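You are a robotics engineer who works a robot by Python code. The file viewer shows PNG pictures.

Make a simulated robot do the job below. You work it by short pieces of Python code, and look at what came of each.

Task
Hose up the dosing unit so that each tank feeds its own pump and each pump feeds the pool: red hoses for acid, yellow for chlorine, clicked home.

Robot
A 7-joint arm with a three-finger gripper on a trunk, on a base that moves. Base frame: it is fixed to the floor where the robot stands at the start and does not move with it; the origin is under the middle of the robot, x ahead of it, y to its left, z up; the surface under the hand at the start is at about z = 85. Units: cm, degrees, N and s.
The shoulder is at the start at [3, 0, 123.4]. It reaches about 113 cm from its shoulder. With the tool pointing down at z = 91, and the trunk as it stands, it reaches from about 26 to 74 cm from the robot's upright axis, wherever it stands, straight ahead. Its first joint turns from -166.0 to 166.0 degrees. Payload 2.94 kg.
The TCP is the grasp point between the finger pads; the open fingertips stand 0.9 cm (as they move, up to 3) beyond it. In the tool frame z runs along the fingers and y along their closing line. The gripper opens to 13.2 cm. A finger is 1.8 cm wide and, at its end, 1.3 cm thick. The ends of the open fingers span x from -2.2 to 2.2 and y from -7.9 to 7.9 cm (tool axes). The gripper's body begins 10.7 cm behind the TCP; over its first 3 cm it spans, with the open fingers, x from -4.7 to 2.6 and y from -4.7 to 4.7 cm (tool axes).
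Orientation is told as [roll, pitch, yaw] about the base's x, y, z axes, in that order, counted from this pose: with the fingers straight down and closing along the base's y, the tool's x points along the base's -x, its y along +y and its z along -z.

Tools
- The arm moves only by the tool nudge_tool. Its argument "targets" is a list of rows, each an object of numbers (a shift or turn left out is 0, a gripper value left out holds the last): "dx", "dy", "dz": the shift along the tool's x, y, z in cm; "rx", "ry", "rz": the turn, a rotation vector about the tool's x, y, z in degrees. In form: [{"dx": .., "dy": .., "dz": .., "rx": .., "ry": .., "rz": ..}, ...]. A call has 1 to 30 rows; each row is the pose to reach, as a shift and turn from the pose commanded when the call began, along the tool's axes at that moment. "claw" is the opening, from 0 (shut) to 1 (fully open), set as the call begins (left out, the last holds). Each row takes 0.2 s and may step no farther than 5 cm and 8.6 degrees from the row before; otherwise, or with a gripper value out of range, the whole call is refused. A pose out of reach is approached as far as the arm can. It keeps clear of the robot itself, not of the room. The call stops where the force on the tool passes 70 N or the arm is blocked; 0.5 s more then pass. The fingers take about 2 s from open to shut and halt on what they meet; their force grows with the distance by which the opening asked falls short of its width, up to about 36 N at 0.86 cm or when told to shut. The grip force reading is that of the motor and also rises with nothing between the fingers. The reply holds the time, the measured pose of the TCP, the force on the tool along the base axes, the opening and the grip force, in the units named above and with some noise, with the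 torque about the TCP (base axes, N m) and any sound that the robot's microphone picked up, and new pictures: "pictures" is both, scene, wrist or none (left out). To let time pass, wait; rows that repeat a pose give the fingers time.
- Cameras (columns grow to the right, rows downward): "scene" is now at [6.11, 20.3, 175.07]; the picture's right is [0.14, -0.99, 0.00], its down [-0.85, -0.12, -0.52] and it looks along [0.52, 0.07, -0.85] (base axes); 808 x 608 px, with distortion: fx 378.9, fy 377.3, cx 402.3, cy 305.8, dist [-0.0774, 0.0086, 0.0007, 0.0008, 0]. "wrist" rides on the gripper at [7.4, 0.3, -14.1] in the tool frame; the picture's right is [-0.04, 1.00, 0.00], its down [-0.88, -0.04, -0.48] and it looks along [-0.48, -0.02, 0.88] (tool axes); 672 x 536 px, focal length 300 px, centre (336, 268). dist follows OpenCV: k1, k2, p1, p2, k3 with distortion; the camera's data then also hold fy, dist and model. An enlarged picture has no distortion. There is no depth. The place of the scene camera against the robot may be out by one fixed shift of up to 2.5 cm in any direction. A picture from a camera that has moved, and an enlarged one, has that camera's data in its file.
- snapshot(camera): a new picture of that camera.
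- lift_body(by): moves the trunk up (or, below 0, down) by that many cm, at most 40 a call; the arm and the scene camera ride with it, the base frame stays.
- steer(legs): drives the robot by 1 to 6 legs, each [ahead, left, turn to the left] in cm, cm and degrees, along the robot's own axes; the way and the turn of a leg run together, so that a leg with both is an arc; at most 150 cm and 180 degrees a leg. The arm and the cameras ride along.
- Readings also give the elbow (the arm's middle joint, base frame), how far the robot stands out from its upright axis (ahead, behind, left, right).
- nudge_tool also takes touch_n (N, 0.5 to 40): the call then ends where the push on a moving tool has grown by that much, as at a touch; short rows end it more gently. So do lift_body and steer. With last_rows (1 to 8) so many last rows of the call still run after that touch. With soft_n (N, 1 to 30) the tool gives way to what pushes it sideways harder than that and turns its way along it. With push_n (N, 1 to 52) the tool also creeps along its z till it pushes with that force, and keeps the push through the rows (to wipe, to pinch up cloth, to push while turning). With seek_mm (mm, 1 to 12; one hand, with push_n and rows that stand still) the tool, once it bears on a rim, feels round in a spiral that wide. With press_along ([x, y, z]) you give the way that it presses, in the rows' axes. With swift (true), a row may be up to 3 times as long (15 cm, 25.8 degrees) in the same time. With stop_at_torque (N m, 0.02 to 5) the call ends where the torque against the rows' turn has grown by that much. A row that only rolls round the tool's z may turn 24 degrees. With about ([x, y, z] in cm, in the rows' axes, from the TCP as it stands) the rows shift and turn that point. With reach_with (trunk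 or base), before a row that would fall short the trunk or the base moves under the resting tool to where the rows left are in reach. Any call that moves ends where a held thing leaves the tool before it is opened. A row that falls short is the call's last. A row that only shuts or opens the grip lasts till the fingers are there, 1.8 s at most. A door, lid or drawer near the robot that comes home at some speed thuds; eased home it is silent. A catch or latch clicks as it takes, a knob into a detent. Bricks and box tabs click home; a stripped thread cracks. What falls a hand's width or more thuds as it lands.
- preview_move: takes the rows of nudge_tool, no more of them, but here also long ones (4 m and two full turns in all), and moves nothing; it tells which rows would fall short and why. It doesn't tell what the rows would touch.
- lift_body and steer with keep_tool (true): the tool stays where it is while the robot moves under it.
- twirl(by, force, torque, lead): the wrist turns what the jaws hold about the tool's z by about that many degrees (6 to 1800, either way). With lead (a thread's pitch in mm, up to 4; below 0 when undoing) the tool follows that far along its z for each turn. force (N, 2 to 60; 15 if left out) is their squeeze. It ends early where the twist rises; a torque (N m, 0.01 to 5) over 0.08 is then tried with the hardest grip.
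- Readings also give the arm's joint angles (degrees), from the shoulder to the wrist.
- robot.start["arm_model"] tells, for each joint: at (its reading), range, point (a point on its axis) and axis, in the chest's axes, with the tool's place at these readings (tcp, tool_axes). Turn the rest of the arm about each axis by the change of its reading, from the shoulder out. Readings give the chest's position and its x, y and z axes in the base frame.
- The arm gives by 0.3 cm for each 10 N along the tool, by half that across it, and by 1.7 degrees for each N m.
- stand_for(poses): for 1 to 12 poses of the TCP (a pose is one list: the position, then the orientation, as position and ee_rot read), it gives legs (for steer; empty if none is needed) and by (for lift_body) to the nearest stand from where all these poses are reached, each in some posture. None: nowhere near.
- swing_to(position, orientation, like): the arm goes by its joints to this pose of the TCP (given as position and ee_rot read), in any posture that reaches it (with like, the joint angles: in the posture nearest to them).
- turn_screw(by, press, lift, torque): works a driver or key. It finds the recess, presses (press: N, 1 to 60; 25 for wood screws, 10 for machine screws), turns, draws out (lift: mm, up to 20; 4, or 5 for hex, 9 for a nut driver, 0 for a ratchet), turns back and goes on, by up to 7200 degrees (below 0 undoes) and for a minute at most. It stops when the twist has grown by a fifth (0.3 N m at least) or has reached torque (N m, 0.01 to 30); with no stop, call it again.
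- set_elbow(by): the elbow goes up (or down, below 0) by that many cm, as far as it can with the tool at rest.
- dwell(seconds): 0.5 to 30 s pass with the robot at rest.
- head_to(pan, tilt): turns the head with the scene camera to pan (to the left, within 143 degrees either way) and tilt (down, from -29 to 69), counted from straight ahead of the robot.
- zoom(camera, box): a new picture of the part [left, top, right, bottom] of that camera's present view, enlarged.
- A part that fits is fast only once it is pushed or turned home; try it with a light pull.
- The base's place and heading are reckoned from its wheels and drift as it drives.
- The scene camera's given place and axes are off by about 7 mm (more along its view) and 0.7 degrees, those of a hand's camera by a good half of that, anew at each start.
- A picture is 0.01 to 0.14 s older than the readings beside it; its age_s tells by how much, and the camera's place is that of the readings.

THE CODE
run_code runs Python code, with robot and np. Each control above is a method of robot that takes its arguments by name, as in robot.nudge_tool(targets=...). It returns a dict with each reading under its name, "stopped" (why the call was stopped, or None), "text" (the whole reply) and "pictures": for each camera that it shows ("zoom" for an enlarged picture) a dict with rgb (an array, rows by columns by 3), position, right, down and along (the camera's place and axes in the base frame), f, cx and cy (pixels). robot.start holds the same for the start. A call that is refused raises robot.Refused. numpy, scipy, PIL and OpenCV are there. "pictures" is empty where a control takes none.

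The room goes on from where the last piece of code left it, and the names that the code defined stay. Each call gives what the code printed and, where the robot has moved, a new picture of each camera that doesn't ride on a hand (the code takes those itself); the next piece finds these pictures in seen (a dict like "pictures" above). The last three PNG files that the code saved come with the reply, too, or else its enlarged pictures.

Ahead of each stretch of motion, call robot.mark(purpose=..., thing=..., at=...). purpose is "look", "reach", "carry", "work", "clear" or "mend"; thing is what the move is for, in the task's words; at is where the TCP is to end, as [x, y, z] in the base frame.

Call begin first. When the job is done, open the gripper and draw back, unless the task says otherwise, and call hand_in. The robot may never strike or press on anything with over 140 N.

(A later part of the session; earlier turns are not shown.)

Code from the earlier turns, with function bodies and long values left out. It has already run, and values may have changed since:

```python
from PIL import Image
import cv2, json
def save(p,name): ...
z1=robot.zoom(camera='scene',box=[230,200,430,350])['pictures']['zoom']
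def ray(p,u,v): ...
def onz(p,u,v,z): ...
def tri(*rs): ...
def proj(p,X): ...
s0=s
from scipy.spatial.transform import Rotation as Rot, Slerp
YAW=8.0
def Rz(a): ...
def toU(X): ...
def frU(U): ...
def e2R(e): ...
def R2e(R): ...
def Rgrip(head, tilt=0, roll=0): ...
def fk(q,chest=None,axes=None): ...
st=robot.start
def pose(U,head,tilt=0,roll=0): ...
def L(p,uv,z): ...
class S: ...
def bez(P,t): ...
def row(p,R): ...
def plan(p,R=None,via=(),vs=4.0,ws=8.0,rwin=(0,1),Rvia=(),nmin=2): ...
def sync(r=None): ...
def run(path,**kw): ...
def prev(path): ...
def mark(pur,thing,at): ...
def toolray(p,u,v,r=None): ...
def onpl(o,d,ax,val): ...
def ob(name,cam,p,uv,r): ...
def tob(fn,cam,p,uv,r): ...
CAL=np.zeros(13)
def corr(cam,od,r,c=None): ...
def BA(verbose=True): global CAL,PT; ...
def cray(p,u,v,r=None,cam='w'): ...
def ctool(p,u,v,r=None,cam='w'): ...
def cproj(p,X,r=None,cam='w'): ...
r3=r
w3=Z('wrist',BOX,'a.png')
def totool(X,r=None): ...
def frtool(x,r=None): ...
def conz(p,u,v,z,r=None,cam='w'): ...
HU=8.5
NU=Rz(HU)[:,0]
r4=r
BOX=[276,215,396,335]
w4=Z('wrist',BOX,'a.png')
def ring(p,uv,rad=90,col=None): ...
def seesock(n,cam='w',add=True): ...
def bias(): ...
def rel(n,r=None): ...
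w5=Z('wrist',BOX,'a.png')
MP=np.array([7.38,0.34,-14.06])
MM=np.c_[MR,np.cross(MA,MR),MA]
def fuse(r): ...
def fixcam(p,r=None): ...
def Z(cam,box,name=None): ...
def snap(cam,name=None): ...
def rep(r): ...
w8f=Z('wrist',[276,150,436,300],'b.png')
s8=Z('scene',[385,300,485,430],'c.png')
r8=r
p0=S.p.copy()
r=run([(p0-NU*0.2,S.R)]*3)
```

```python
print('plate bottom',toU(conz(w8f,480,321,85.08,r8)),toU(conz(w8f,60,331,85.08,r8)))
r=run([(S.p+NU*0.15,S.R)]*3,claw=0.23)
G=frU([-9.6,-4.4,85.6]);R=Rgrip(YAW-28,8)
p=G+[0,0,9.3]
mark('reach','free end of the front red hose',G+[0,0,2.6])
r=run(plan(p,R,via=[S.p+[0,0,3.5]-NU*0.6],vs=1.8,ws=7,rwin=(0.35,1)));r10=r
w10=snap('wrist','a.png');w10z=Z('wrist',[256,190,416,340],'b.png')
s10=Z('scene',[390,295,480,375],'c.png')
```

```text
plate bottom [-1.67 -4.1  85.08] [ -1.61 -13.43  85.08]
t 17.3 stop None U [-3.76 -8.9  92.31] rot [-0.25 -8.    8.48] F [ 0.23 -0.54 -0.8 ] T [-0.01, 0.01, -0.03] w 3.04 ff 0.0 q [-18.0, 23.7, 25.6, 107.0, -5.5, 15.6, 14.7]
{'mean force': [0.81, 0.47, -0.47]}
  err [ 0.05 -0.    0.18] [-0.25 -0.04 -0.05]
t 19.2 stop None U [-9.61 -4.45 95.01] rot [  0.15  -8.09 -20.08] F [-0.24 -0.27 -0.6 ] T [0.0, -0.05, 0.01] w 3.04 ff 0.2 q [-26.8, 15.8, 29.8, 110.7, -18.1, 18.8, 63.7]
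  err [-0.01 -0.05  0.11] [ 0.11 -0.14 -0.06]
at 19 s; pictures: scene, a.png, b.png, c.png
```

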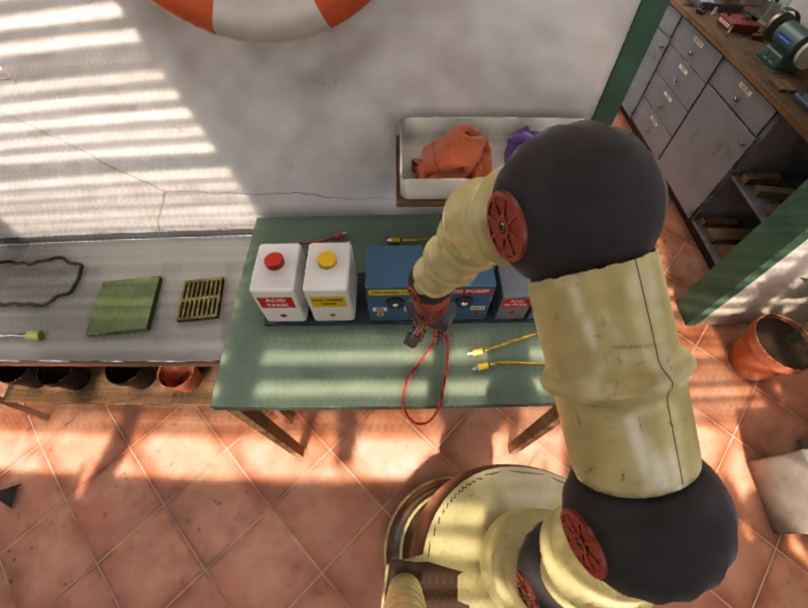

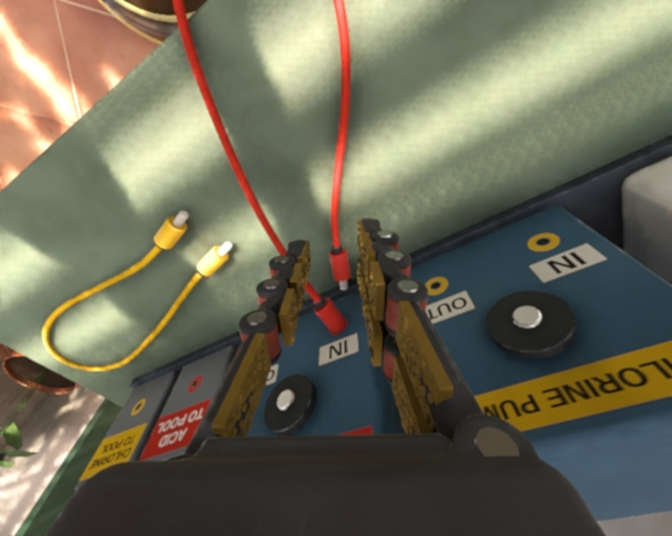

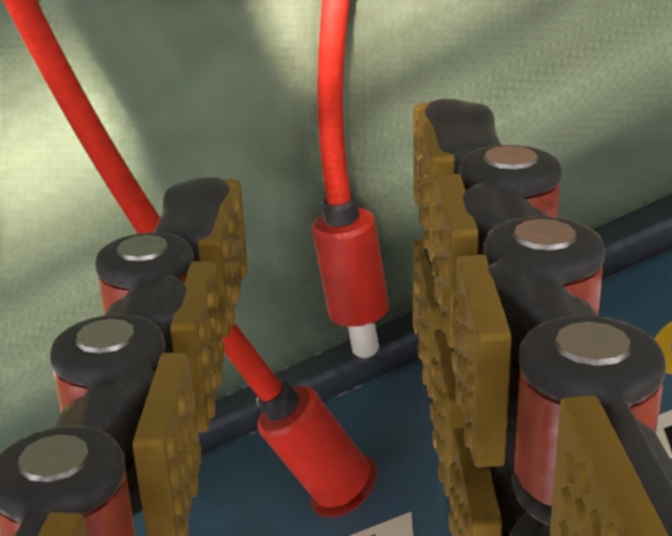

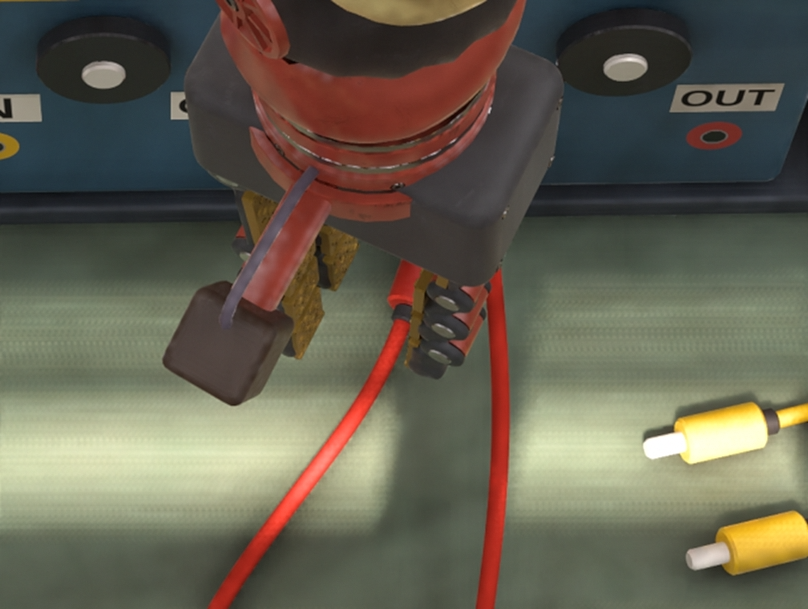

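```python
def chain(*segs):
    p0,R0_=S.p,S.R;out=[]
    for a in segs:
        q=plan(**a);out+=q;S.p,S.R=q[-1]
    S.p,S.R=p0,R0_;return out
A=frU([-8.4,-4.9,88.0]);B=frU([-8.0,-1.6,87.97])
path=chain(dict(p=A,R=Rgrip(YAW-12,4),via=[A+[0,0,6]],vs=1.8,ws=7,rwin=(0,0.5)),dict(p=B,R=Rgrip(HU,4),vs=1.0,ws=5))
r=run(path);r11=r
w11=snap('wrist','a.png');w11z=Z('wrist',[246,200,406,350],'b.png')
s11=Z('scene',[390,295,480,375],'c.png')
```

```text
t 22.0 stop None U [-8.14 -1.62 88.11] rot [-0.18 -4.25  8.45] F [-0.37 -0.45 -0.1 ] T [-0.02, 0.0, -0.01] w 3.04 ff 0.2 q [-27.0, 27.3, 28.3, 105.3, -5.5, 15.0, 23.7]
  err [-0.14 -0.02  0.14] [-0.14 -0.27 -0.06]
at 22 s; pictures: scene, a.png, b.png, c.png
```

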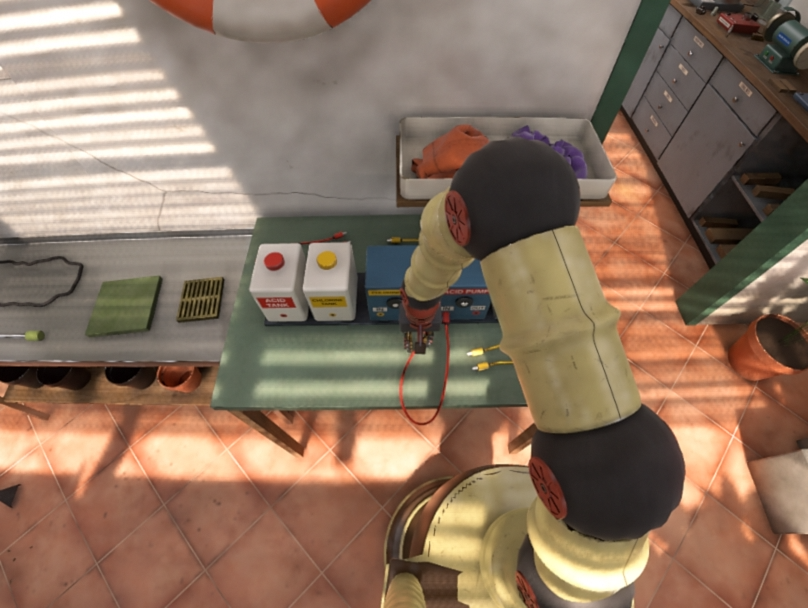

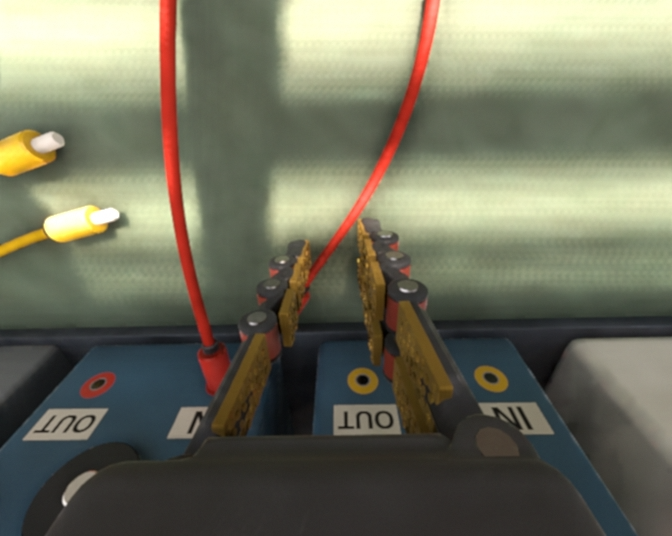

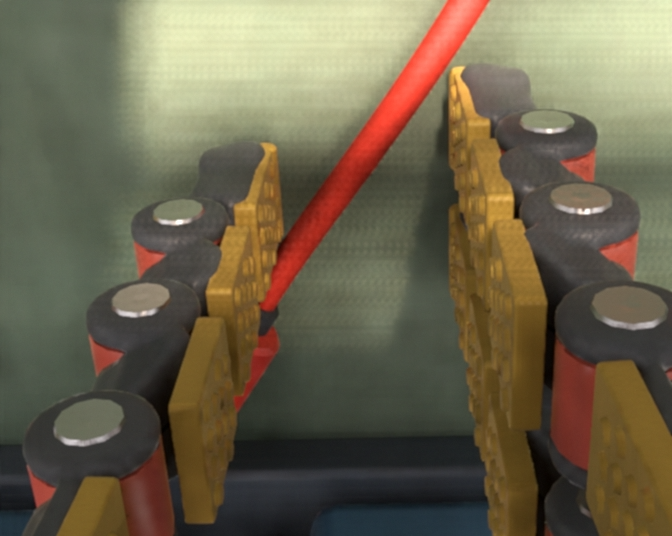

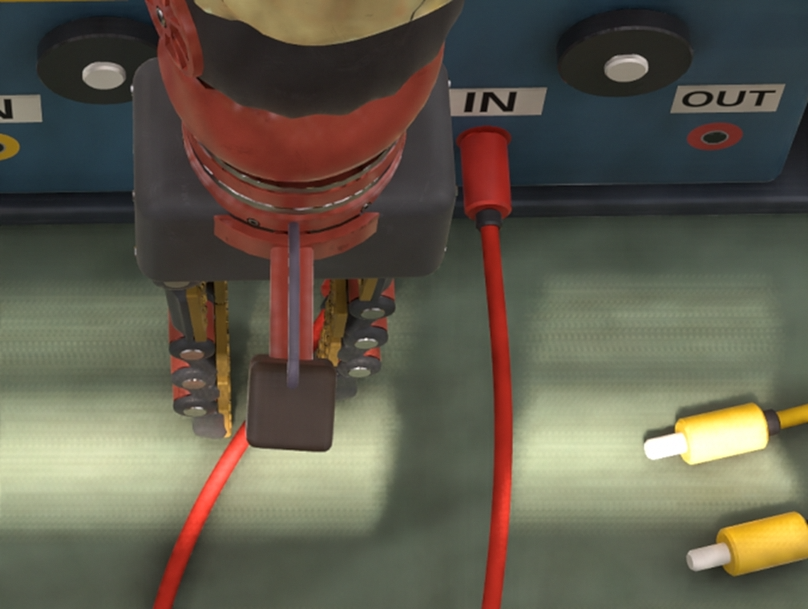

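```python
print([toU(conz(w11z,*uv,85.85)) for uv in [(262,310),(290,258),(350,170),(450,20)]])
C=frU([-7.6,-2.9,88.05])
r=run(plan(C,Rgrip(YAW-26,7),vs=0.8,ws=7));r12=r
w12=Z('wrist',[256,215,416,345],'a.png')
```

```text
[array([-5.7 , -3.62, 85.85]), array([-6.84, -3.02, 85.85]), array([-8.62, -1.88, 85.85]), array([-11.27,  -0.2 ,  85.85])]
t 23.5 stop None U [-7.74 -2.91 88.25] rot [ -0.11  -6.9  -17.93] F [-0.72 -0.1   3.5 ] T [0.03, 0.03, 0.05] w 3.04 ff 0.1 q [-27.2, 24.3, 33.3, 102.8, -19.0, 15.4, 63.3]
  err [-0.14 -0.01  0.2 ] [-0.07  0.13  0.06]
at 24 s; pictures: scene, a.png
```

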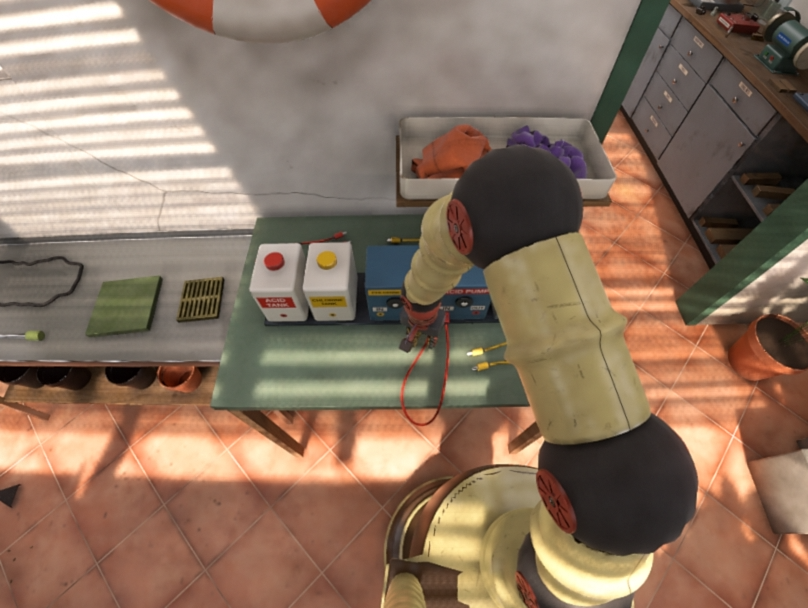

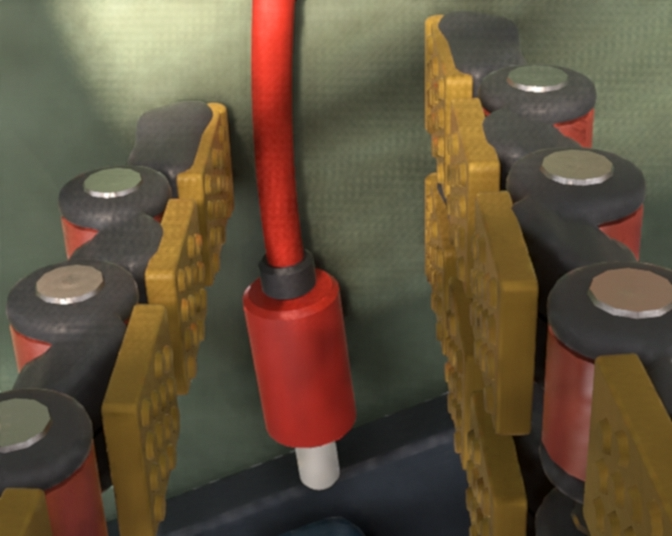

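```python
ZP=85.93
def plugpose(p,rear,tip,r=None,cam='w',z=ZP):
    a=conz(p,*rear,z,r,cam);b=conz(p,*tip,z,r,cam);d=b-a;L=np.linalg.norm(d);d/=L
    h=np.degrees(np.arctan2(d[1],d[0]));print('rear',toU(a),'tip',toU(b),'L',round(L,2),'head(base)',round(h,1))
    return (a+b)/2,h
def grasp_pose(mid,h,tilt=8,back=1.58,roll=0):
    R=Rgrip(h,tilt,roll);return mid-Rz(h)[:,0]*back-R[:,2]*2.38,R
m,h=plugpose(w3,(325,226),(332,440),r3);print(totool(m,r3))
m,h=plugpose(w12,(291,292),(319,479))
p,R=grasp_pose(m,h);b=np.array([-0.12,-0.02,0.14]);print(toU(p))
r=run(plan(p-b,R,via=[S.p+Rz(h)@np.array([0.3,-0.4,0.15])],vs=0.8,ws=7))
r=run([(S.p,S.R)]*4,claw=0.0);r13=r
w13=Z('wrist',BOX,'a.png')
```

```text
rear [-12.05  -1.64  85.93] tip [-12.11  -5.6   85.93] L 3.96 head(base) -82.8
[-1.56 -0.11  2.51]
rear [-5.69 -4.7  85.93] tip [-1.64 -6.36 85.93] L 4.38 head(base) -14.3
[-5.44 -4.81 88.29]
t 25.2 stop None U [-5.4  -4.76 88.26] rot [ -0.04  -8.02 -14.24] F [0.55 0.33 0.2 ] T [-0.03, 0.01, -0.02] w 3.04 ff 0.0 q [-24.5, 25.4, 32.4, 101.7, -19.8, 14.9, 57.7]
  err [-0.08  0.04  0.11] [-0.04 -0.01  0.01]
t 26.9 stop None U [-5.39 -4.79 88.28] rot [ -0.12  -7.95 -14.23] F [ 0.4  -0.06 -0.4 ] T [0.03, 0.0, -0.05] w 1.61 ff 35.6 q [-24.5, 25.4, 32.3, 101.7, -19.7, 15.0, 57.6]
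{'mean force': [0.09, 0.05, 0.07]}
  err [-0.08  0.01  0.14] [-0.1   0.08  0.  ]
at 27 s; pictures: scene, a.png
```

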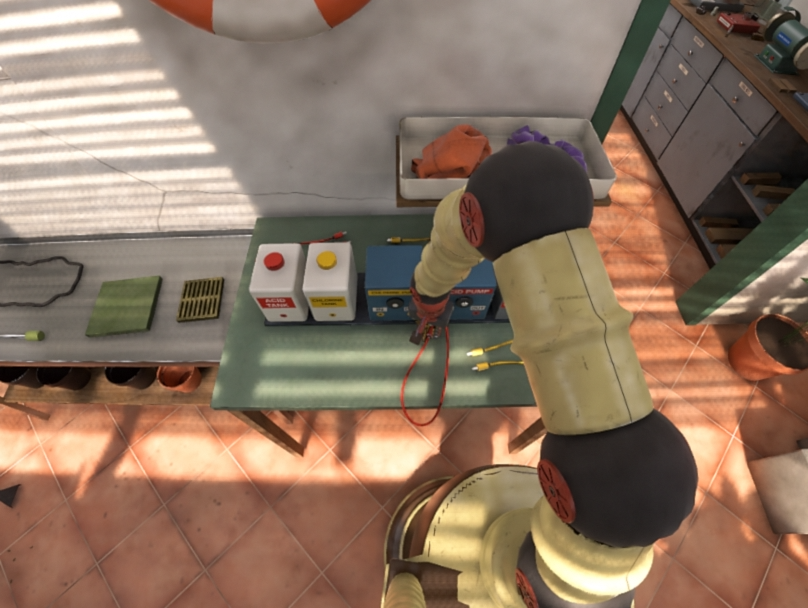

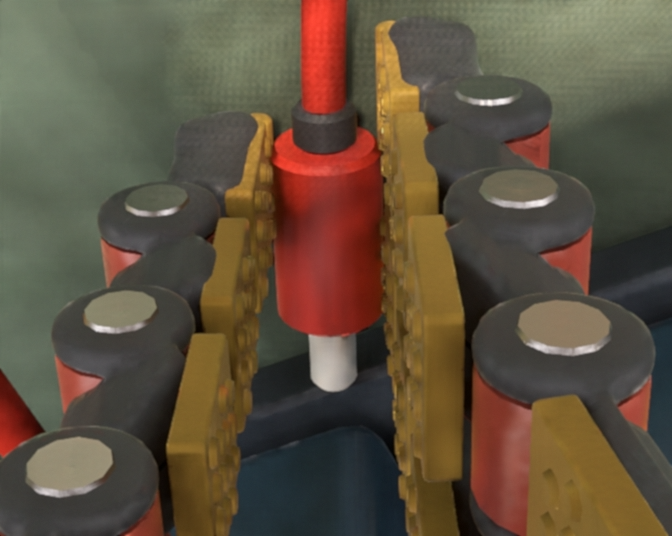

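```python
def tproj(p,X):
    Q=Rot.from_rotvec(CAL[3:6],degrees=True);v=Q.inv().apply(np.atleast_2d(X)-MP-CAL[:3])@MM
    return np.c_[p['cx']+p['f']*v[:,0]/v[:,2],p['cy']+p['f']*v[:,1]/v[:,2]]
def circ(c,d,s,rad,n=48):
    e1=np.cross(d,[0,0,1.]);e1/=np.linalg.norm(e1);e2=np.cross(d,e1);t=np.linspace(0,2*np.pi,n,endpoint=False)
    return c+d*s+rad*(np.outer(np.cos(t),e1)+np.outer(np.sin(t),e2))
def axd(pit,yaw): 
    pit,yaw=np.radians([pit,yaw]);return np.array([-np.cos(pit)*np.cos(yaw),np.sin(yaw),np.sin(pit)*np.cos(yaw)])
def overlay(p,c,d,LB=2.8,LP=1.2):
    im=cv2.resize(p['rgb'][70:420,230:430],None,fx=2.4,fy=2.4,interpolation=cv2.INTER_CUBIC)
    for s_,rad in [(0.08,0.8),(LB-0.08,0.8),(-0.5,0.45),(0,0.45),(LB+LP-0.12,0.35),(LB+LP,0.23)]:
        for q in (tproj(p,circ(c,d,s_,rad,36))-[230,70])*2.4: cv2.circle(im,(int(q[0]),int(q[1])),1,(0,255,255),-1)
    return im
def inhand(p,rear,tip,zr,L=3.98):
    a=onpl(*ctool(p,*rear),2,zr);o,d=ctool(p,*tip)
    t0=(a-o)@d;h=np.sqrt(max(0,L*L-np.linalg.norm(a-o-t0*d)**2));b=o+d*(t0+h);ax=(b-a)/np.linalg.norm(b-a)
    print('rear',a,'tip',b,'tilt needed',round(np.degrees(np.arcsin(ax[2])),1),'yaw',round(np.degrees(np.arcsin(ax[1])),1));return a,b,ax
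w5f=fixcam(w5)
z1_=totool(conz(w3,325,226,ZP,r3),r3)[2];z2_=totool(conz(w13,324,150,ZP))[2]
a1,b1,x1=inhand(w5f,(325,158),(332,375),z1_);a2,b2,x2=inhand(w13,(324,150),(333,381),z2_)
Image.fromarray(np.hstack([overlay(w5f,a1,x1),overlay(w13,a2,x2)])).save('a.png')
Image.fromarray(np.hstack([cv2.resize(q['rgb'][70:420,230:430],None,fx=2.4,fy=2.4,interpolation=cv2.INTER_CUBIC) for q in (w5,w13)])).save('b.png')
```

```text
rear [ 0.45 -0.03  2.24] tip [-3.5  -0.07  2.76] tilt needed 7.6 yaw -0.6
rear [ 0.54 -0.05  2.3 ] tip [-3.43 -0.05  2.5 ] tilt needed 2.9 yaw -0.1
at 27 s; pictures: a.png, b.png
```

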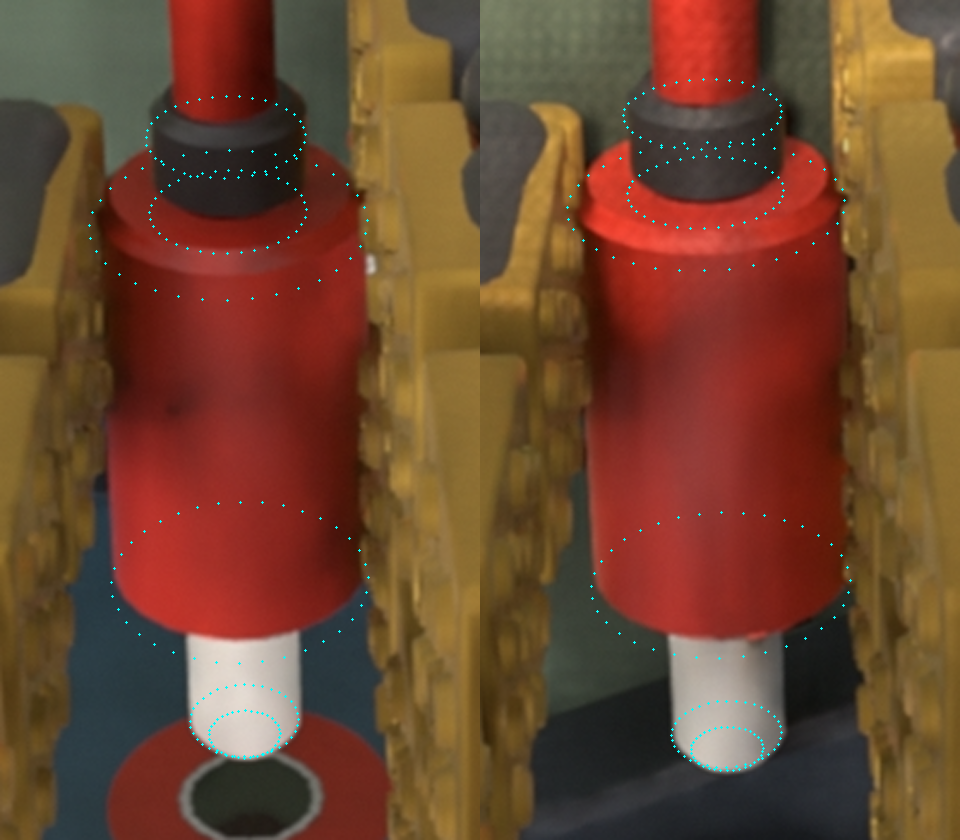

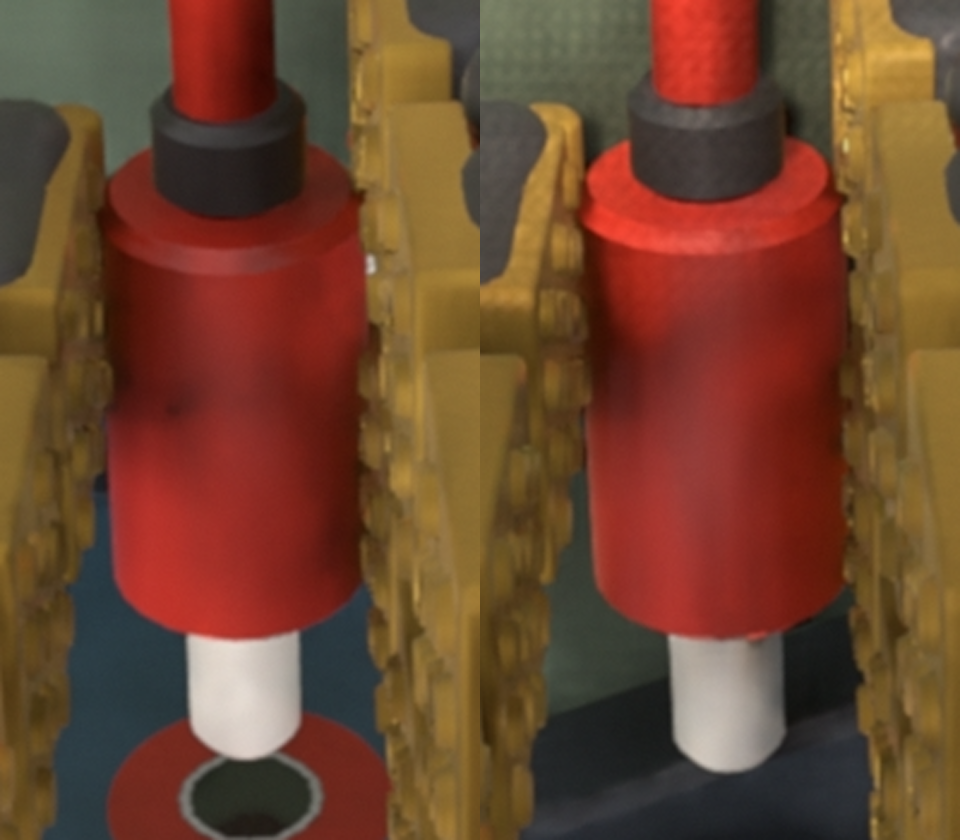

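```python
a2,TIP,x2=inhand(w13,(325,145.8),(333,381.5),z2_,L=4.12)
PT['AcTank']=conz(z1,221,466,89.94,st,'s');print(toU(PT['AcTank']))
R=Rgrip(HU+0.5,4.8)
p=PT['AcTank']-NU*1.0-R@TIP-np.array([-0.15,-0.05,0.15])
mark('carry','red hose plug to the acid tank',p+NU*2.4)
path=plan(p,R,via=[S.p+[0,0,6]-NU*2.5,frU([-11,8,93]),p-NU*5+[0,0,0.5]],vs=3.2,ws=6,rwin=(0.05,0.6));print(len(path));prev(path)
r=run(path);r14=r
w14f=snap('wrist','b.png');w14=Z('wrist',BOX,'a.png')
print(cproj(w14,PT['AcTank']),cproj(w14,frtool(TIP)),rel('AcTank'))
c=proj(s0,PT['AcTank']-NU*2);s14=Z('scene',[c[0]-40,c[1]-30,c[0]+40,c[1]+30],'c.png')
```

```text
rear [ 0.6  -0.03  2.3 ] tip [-3.51 -0.06  2.6 ] tilt needed 4.1 yaw -0.4
[-1.45 33.46 89.94]
15
every row is in reach
t 30.5 stop None U [-6.02 33.36 92.2 ] rot [-0.1  -4.73  9.19] F [ 0.87 -1.03 -0.2 ] T [0.01, -0.01, 0.03] w 1.61 ff 35.5 q [-54.6, 44.9, 17.8, 73.1, -5.2, 40.7, 49.3]
  err [-0.02 -0.11  0.12] [-0.11  0.05  0.18]
[339.11 425.71] [333.  381.5] [-0.86 -0.08 -0.03]
at 31 s; pictures: scene, b.png, a.png, c.png
```

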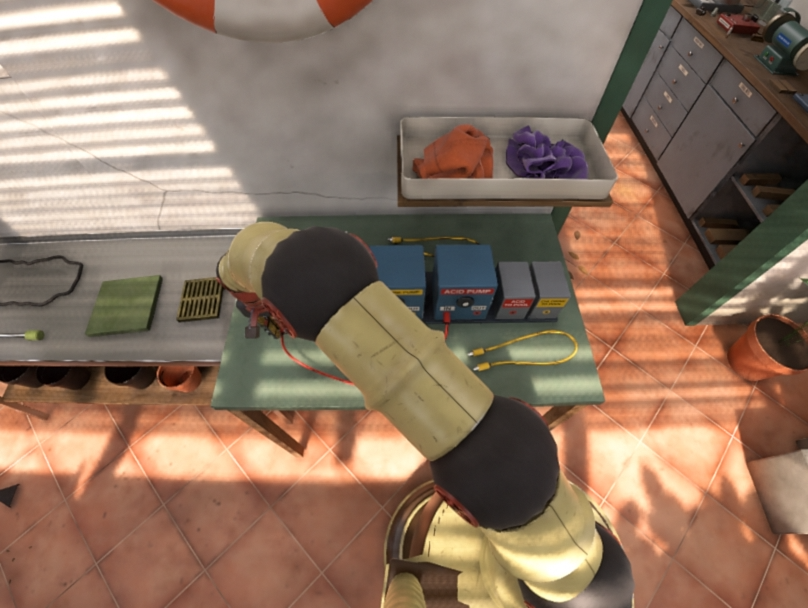

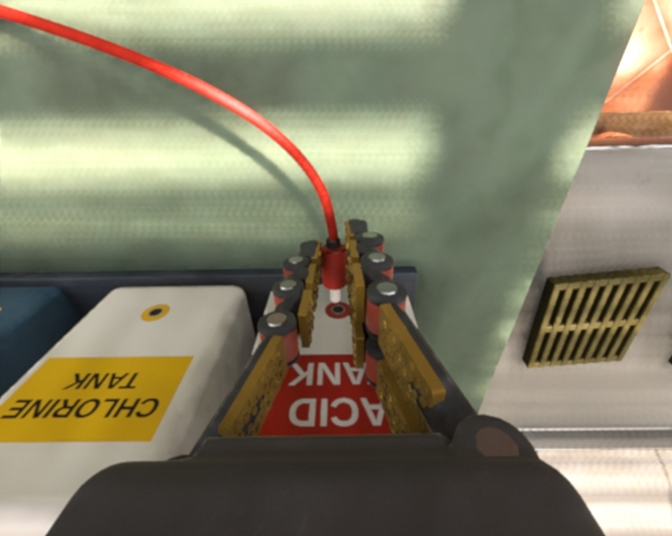

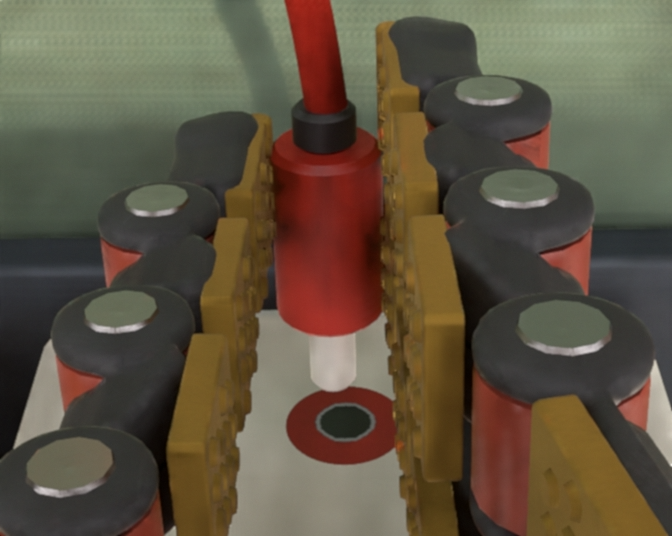

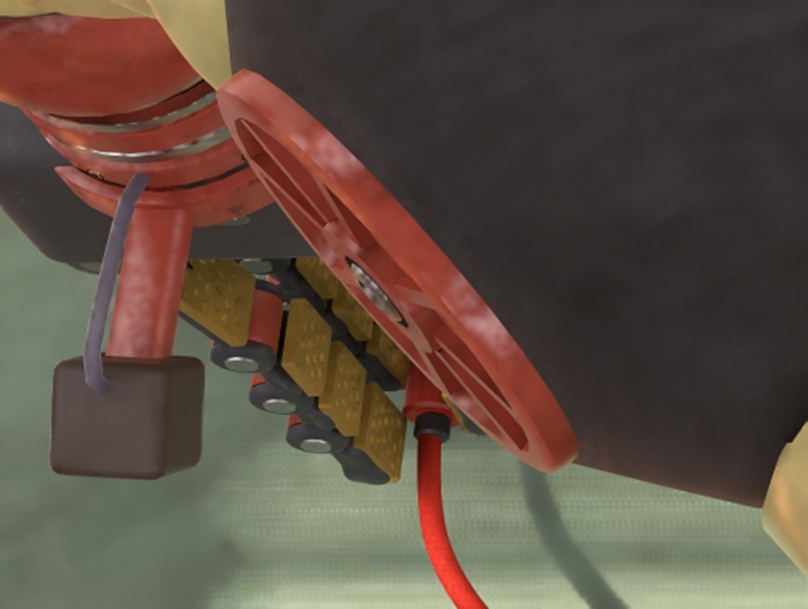

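```python
ZS=89.95
def locate(n,w,uv=None):
    if uv is None:
        e=ring(w,cproj(w,PT[n]));uv=(e[0][0]+.5,e[0][1]+.5)
    X=conz(w,*uv,ZS);print(n,'seen',np.array(uv),'moved by',Rz(HU).T@(X-PT[n]));PT[n]=X;print('rel',rel(n))
def push(n,depth=2.25):
    e=rel(n);p0=S.p-Rz(HU)@e
    ks=list(np.linspace(-0.35,depth,11))
    pre=[(S.p+(p0-NU*0.35-S.p)*0.75,S.R)]
    r=run(pre+[(p0+NU*k,S.R) for k in ks],touch_n=24);print('rel',rel(n));return r
locate('AcTank',w14,(346,423))
mark('work','red hose plug into the acid tank',S.p+NU*2.2)
r=push('AcTank');w15=Z('wrist',BOX,'a.png')
```

```text
AcTank seen [346 423] moved by [-0.06  0.11  0.01]
rel [-0.8  -0.19 -0.04]
t 33.1 stop None U [-3.91 33.54 92.31] rot [-0.37 -3.9   8.99] F [-19.95  -3.26   8.9 ] T [-0.16, 0.35, -0.07] w 1.61 ff 35.7 q [-53.1, 48.5, 15.9, 68.6, -4.1, 44.4, 47.0]
{'heard': 'snap'}
  err [-0.96 -0.15  0.19] [-0.5   0.83 -0.03]
rel [ 1.27 -0.05  0.01]
at 33 s; pictures: scene, a.png
```

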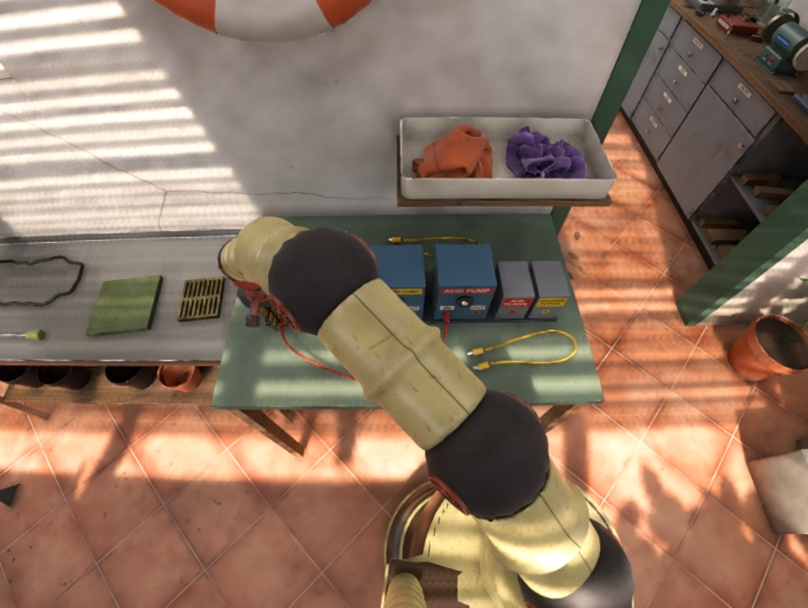

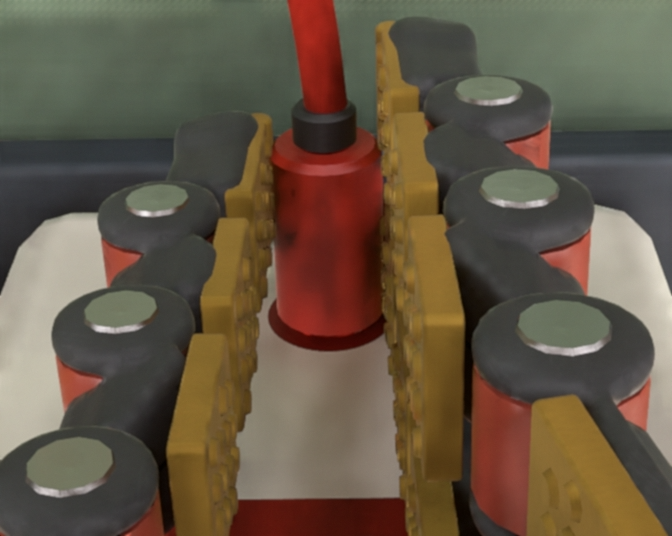

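```python
def tug(extra=0.2):
    lag=-(np.array(S.last['position'])-S.p)@NU;p0=S.p.copy();k=lag+extra
    r=run([(p0-NU*x,S.R) for x in (0.4*k,0.8*k,k,k)]);f=np.array(r['contact_force'])@NU;print('pull',round(f,1));return f
def letgo(): return run([(S.p+NU*0.15,S.R)]*2,claw=0.23)
f=tug();print(rel('AcTank'));w16=Z('wrist',BOX,'a.png')
if f>2 and rel('AcTank')[0]>1.15:
    mark('clear','red hose plug at the acid tank',S.p+[0,0,4]);letgo()
    d=PT['Yf tip']-PT['Yf body'];h=np.degrees(np.arctan2(d[1],d[0]));m=PT['Yf body']+Rz(h)[:,0]*0.62;m[2]=ZP
    g,R=grasp_pose(m,h,back=1.55);p=g-R[:,2]*5
    mark('reach','far plug of the front yellow hose',g)
    path=plan(p,R,via=[S.p+[0,0,9]-NU*1,frU([-14,25,102]),p+[-2,0,6]],vs=4.3,ws=8,rwin=(0.2,0.95));print(len(path))
    r=run(path);r17=r
    w17f=snap('wrist','b.png');w17=Z('wrist',[256,190,416,318],'c.png')
```

```text
t 34.0 stop None U [-3.94 33.6  92.23] rot [-0.21 -4.85  8.88] F [ 2.16 -3.33  2.4 ] T [-0.04, -0.11, -0.07] w 1.61 ff 36.6 q [-53.6, 47.1, 16.6, 70.1, -5.2, 42.6, 48.4]
  err [ 0.18 -0.08  0.1 ] [-0.2  -0.08 -0.14]
pull 2.1
[ 1.29  0.01 -0.01]
t 35.6 stop None U [-4.06 33.73 92.26] rot [-0.24 -4.83  8.98] F [0.64 0.21 0.2 ] T [0.01, -0.02, -0.01] w 3.06 ff 0.0 q [-53.6, 47.0, 16.7, 70.2, -5.2, 42.6, 48.4]
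  err [-0.09  0.05  0.13] [-0.23 -0.07 -0.04]
17
t 39.5 stop None U [-10.15 -18.66  93.49] rot [  0.08  -7.94 111.18] F [ 0.65  0.31 -0.2 ] T [-0.01, -0.01, -0.03] w 3.06 ff 0.1 q [-2.2, 13.7, 38.5, 102.7, 16.0, 28.4, -123.4]
  err [-0.08  0.    0.25] [-0.08  0.05  0.18]
at 39 s; pictures: scene, a.png, b.png, c.png
```

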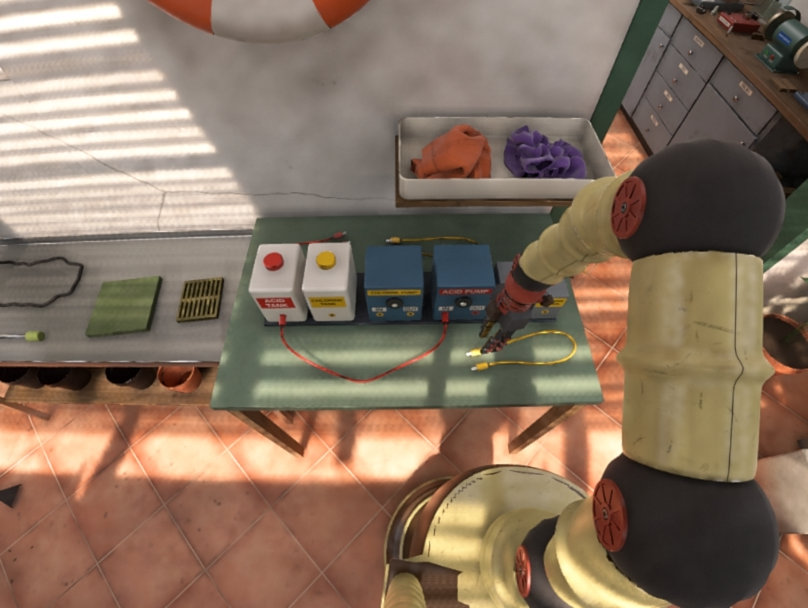

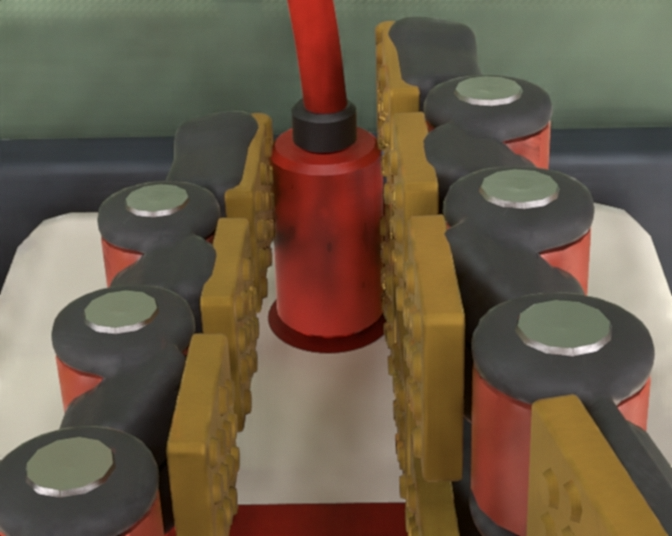

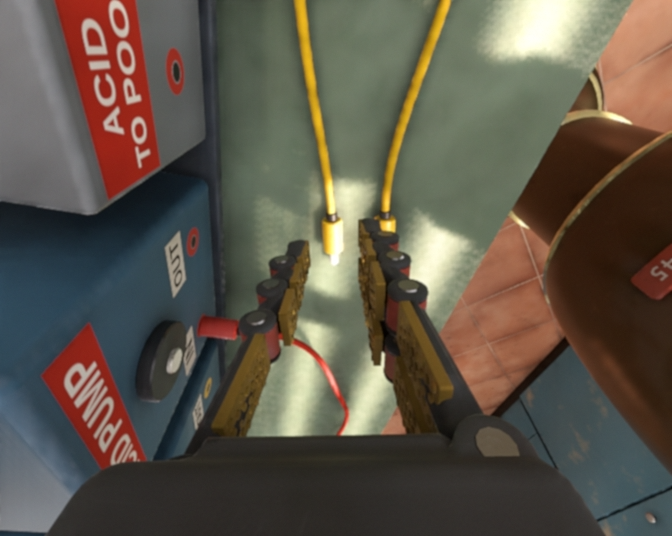

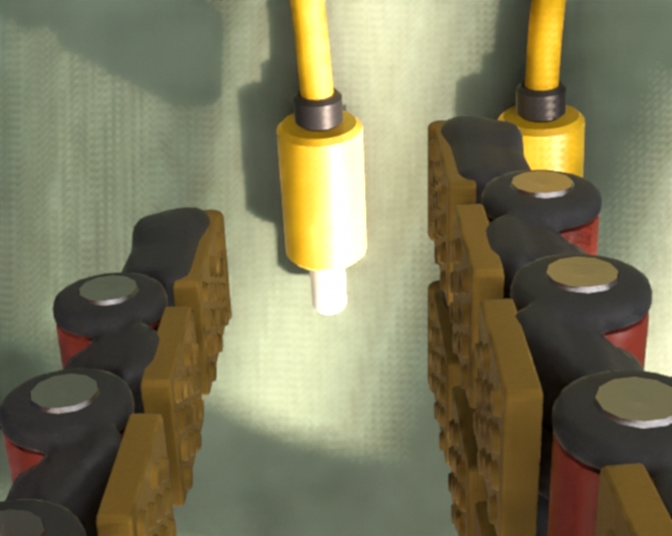

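```python
m,h=plugpose(w17,(320,124),(330,308))
def take(m,h,back=1.56,tilt=8,roll=0,dz=0):
    p,R=grasp_pose(m,h,tilt,back,roll);b=bias();b[2]=0.17;p=p-b+[0,0,dz]
    run(plan(p,R,via=[p-R[:,2]*3],vs=1.5,ws=7,rwin=(0,0.6)))
    return run([(S.p,S.R)]*2,claw=0.0)
r=take(m,h);r18=r
w18=Z('wrist',BOX,'a.png')
```

```text
rear [-10.07 -18.19  85.93] tip [-11.05 -14.17  85.93] L 4.14 head(base) 111.7
t 41.1 stop None U [-10.22 -18.2   88.32] rot [  0.2   -7.94 111.62] F [-0.11 -0.09 -1.1 ] T [-0.02, -0.03, -0.01] w 3.06 ff 0.1 q [-2.9, 18.7, 41.6, 99.4, 18.7, 23.9, -126.1]
  err [-0.2  -0.17  0.2 ] [-0.12  0.16 -0.09]
t 42.4 stop None U [-10.21 -18.24  88.35] rot [  0.28  -7.88 111.62] F [ 0.65 -1.1  -0.8 ] T [-0.01, -0.02, 0.01] w 1.52 ff 35.8 q [-2.9, 18.7, 41.6, 99.4, 18.5, 23.9, -125.9]
{'mean force': [-0.27, 0.03, -0.08]}
  err [-0.19 -0.21  0.23] [-0.22  0.21 -0.08]
at 42 s; pictures: scene, a.png
```

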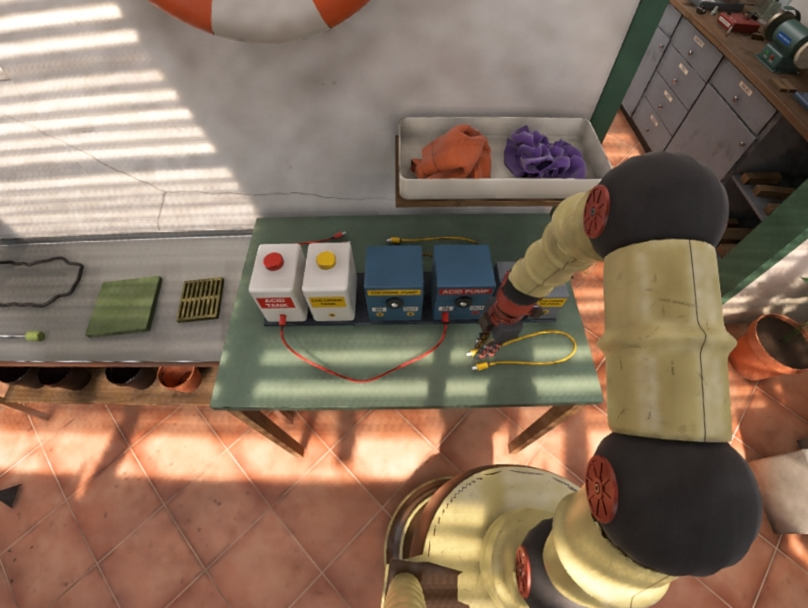

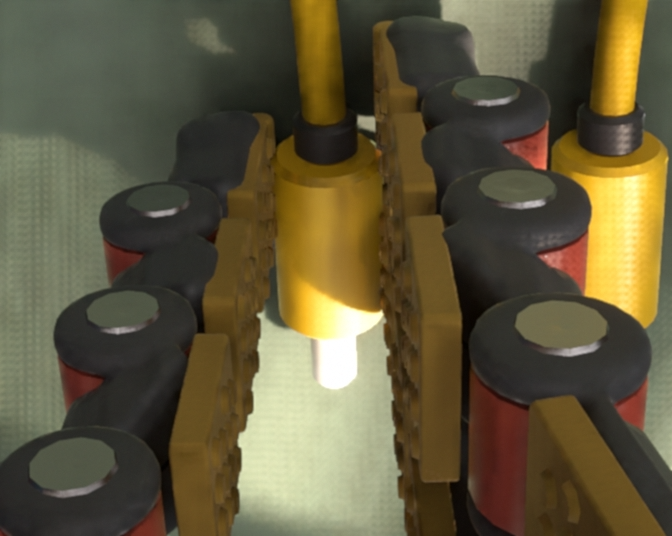

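```python
ZR=totool(conz(w18,327,155,ZP))[2]
a,TIP,ax=inhand(w18,(327,155),(335,379),ZR,L=4.12)
R=Rgrip(HU,8)
p=PT['ClPool']-NU*1.0-R@TIP-np.array([-0.12,-0.05,0.17])
mark('carry','yellow hose plug to chlorine to pool',p+NU*2.4)
path=plan(p,R,via=[S.p+[0,0,5],p-NU*4+[0,0,0.3]],vs=2.2,ws=7.5,rwin=(0.08,0.8));print(len(path))
r=run(path);r19=r
w19f=snap('wrist','b.png');w19=Z('wrist',BOX,'a.png')
print(cproj(w19,PT['ClPool']),cproj(w19,frtool(TIP)),rel('ClPool'))
```

```text
rear [ 0.43 -0.01  2.38] tip [-3.66 -0.03  2.89] tilt needed 7.1 yaw -0.3
18
t 47.0 stop None U [ -6.08 -35.36  92.28] rot [-0.   -7.82  8.34] F [-0.92 -0.07  1.  ] T [0.01, -0.01, 0.04] w 1.52 ff 36.0 q [13.0, 22.8, 28.7, 104.3, 10.1, 17.1, -30.9]
  err [-0.16 -0.06  0.15] [-0.03  0.18 -0.16]
[339.34 428.6 ] [335. 379.] [-1.04 -0.03 -0.03]
at 47 s; pictures: scene, b.png, a.png
```

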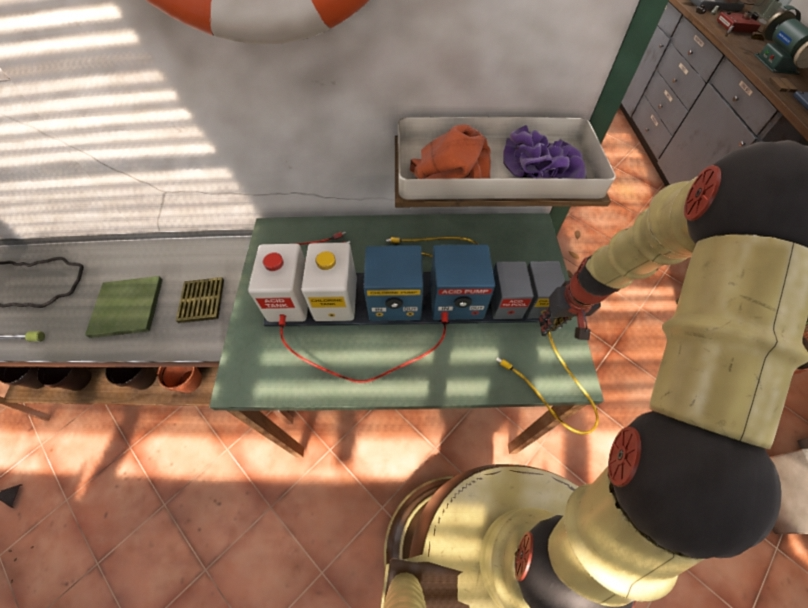

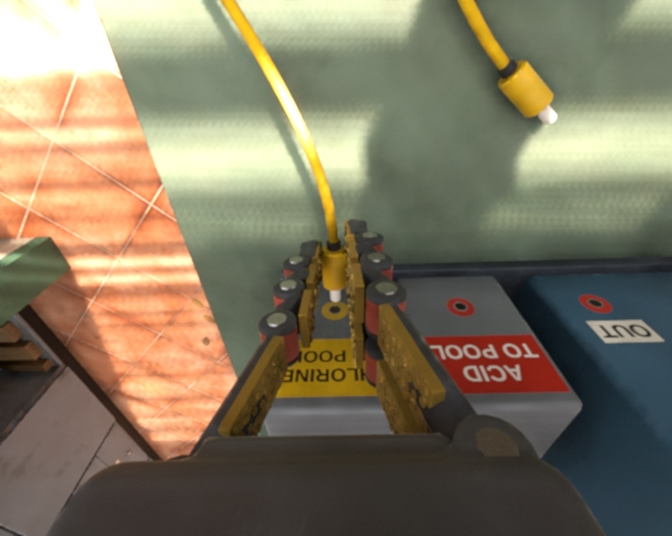

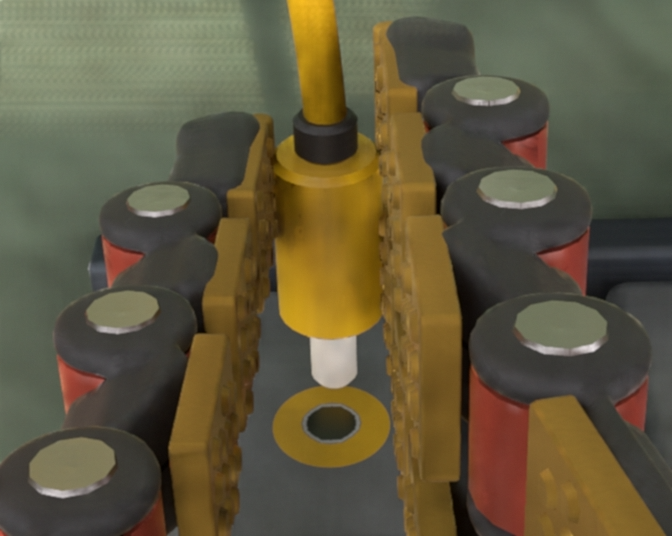

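```python
a,TIP,ax=inhand(w19,(327,154),(334,377.5),ZR,L=4.12)
locate('ClPool',w19,(331.5,423.5))
mark('work','yellow hose plug into chlorine to pool',S.p+NU*2.3)
r=push('ClPool')
if 'heard' in r: f=tug(0.2);print(rel('ClPool'))
w20=Z('wrist',BOX,'a.png');w20f=snap('wrist','b.png');r20=S.last
s20=Z('scene',[470,330,550,390],'c.png')
```

```text
rear [ 0.44 -0.01  2.38] tip [-3.64 -0.05  2.91] tilt needed 7.4 yaw -0.5
ClPool seen [331.5 423.5] moved by [-0.13 -0.12  0.01]
rel [-0.93  0.07 -0.06]
t 49.7 stop None U [ -3.65 -35.39  92.46] rot [ 0.2  -6.95  8.31] F [-17.28  -2.92   6.2 ] T [-0.05, 0.28, -0.04] w 1.55 ff 35.6 q [11.9, 25.8, 26.9, 100.4, 7.3, 20.5, -26.9]
{'heard': 'snap'}
  err [-0.91 -0.04  0.28] [ 0.04  1.07 -0.16]
rel [1.46 0.03 0.07]
t 50.6 stop None U [ -3.72 -35.43  92.42] rot [-0.02 -7.95  8.49] F [ 0.99 -0.14  1.5 ] T [0.02, -0.03, 0.06] w 1.55 ff 36.1 q [12.3, 24.8, 27.6, 101.4, 8.9, 18.8, -28.9]
  err [ 0.13 -0.07  0.24] [-0.03  0.05 -0.01]
pull 1.0
[ 1.43 -0.01  0.1 ]
at 51 s; pictures: scene, a.png, b.png, c.png
```

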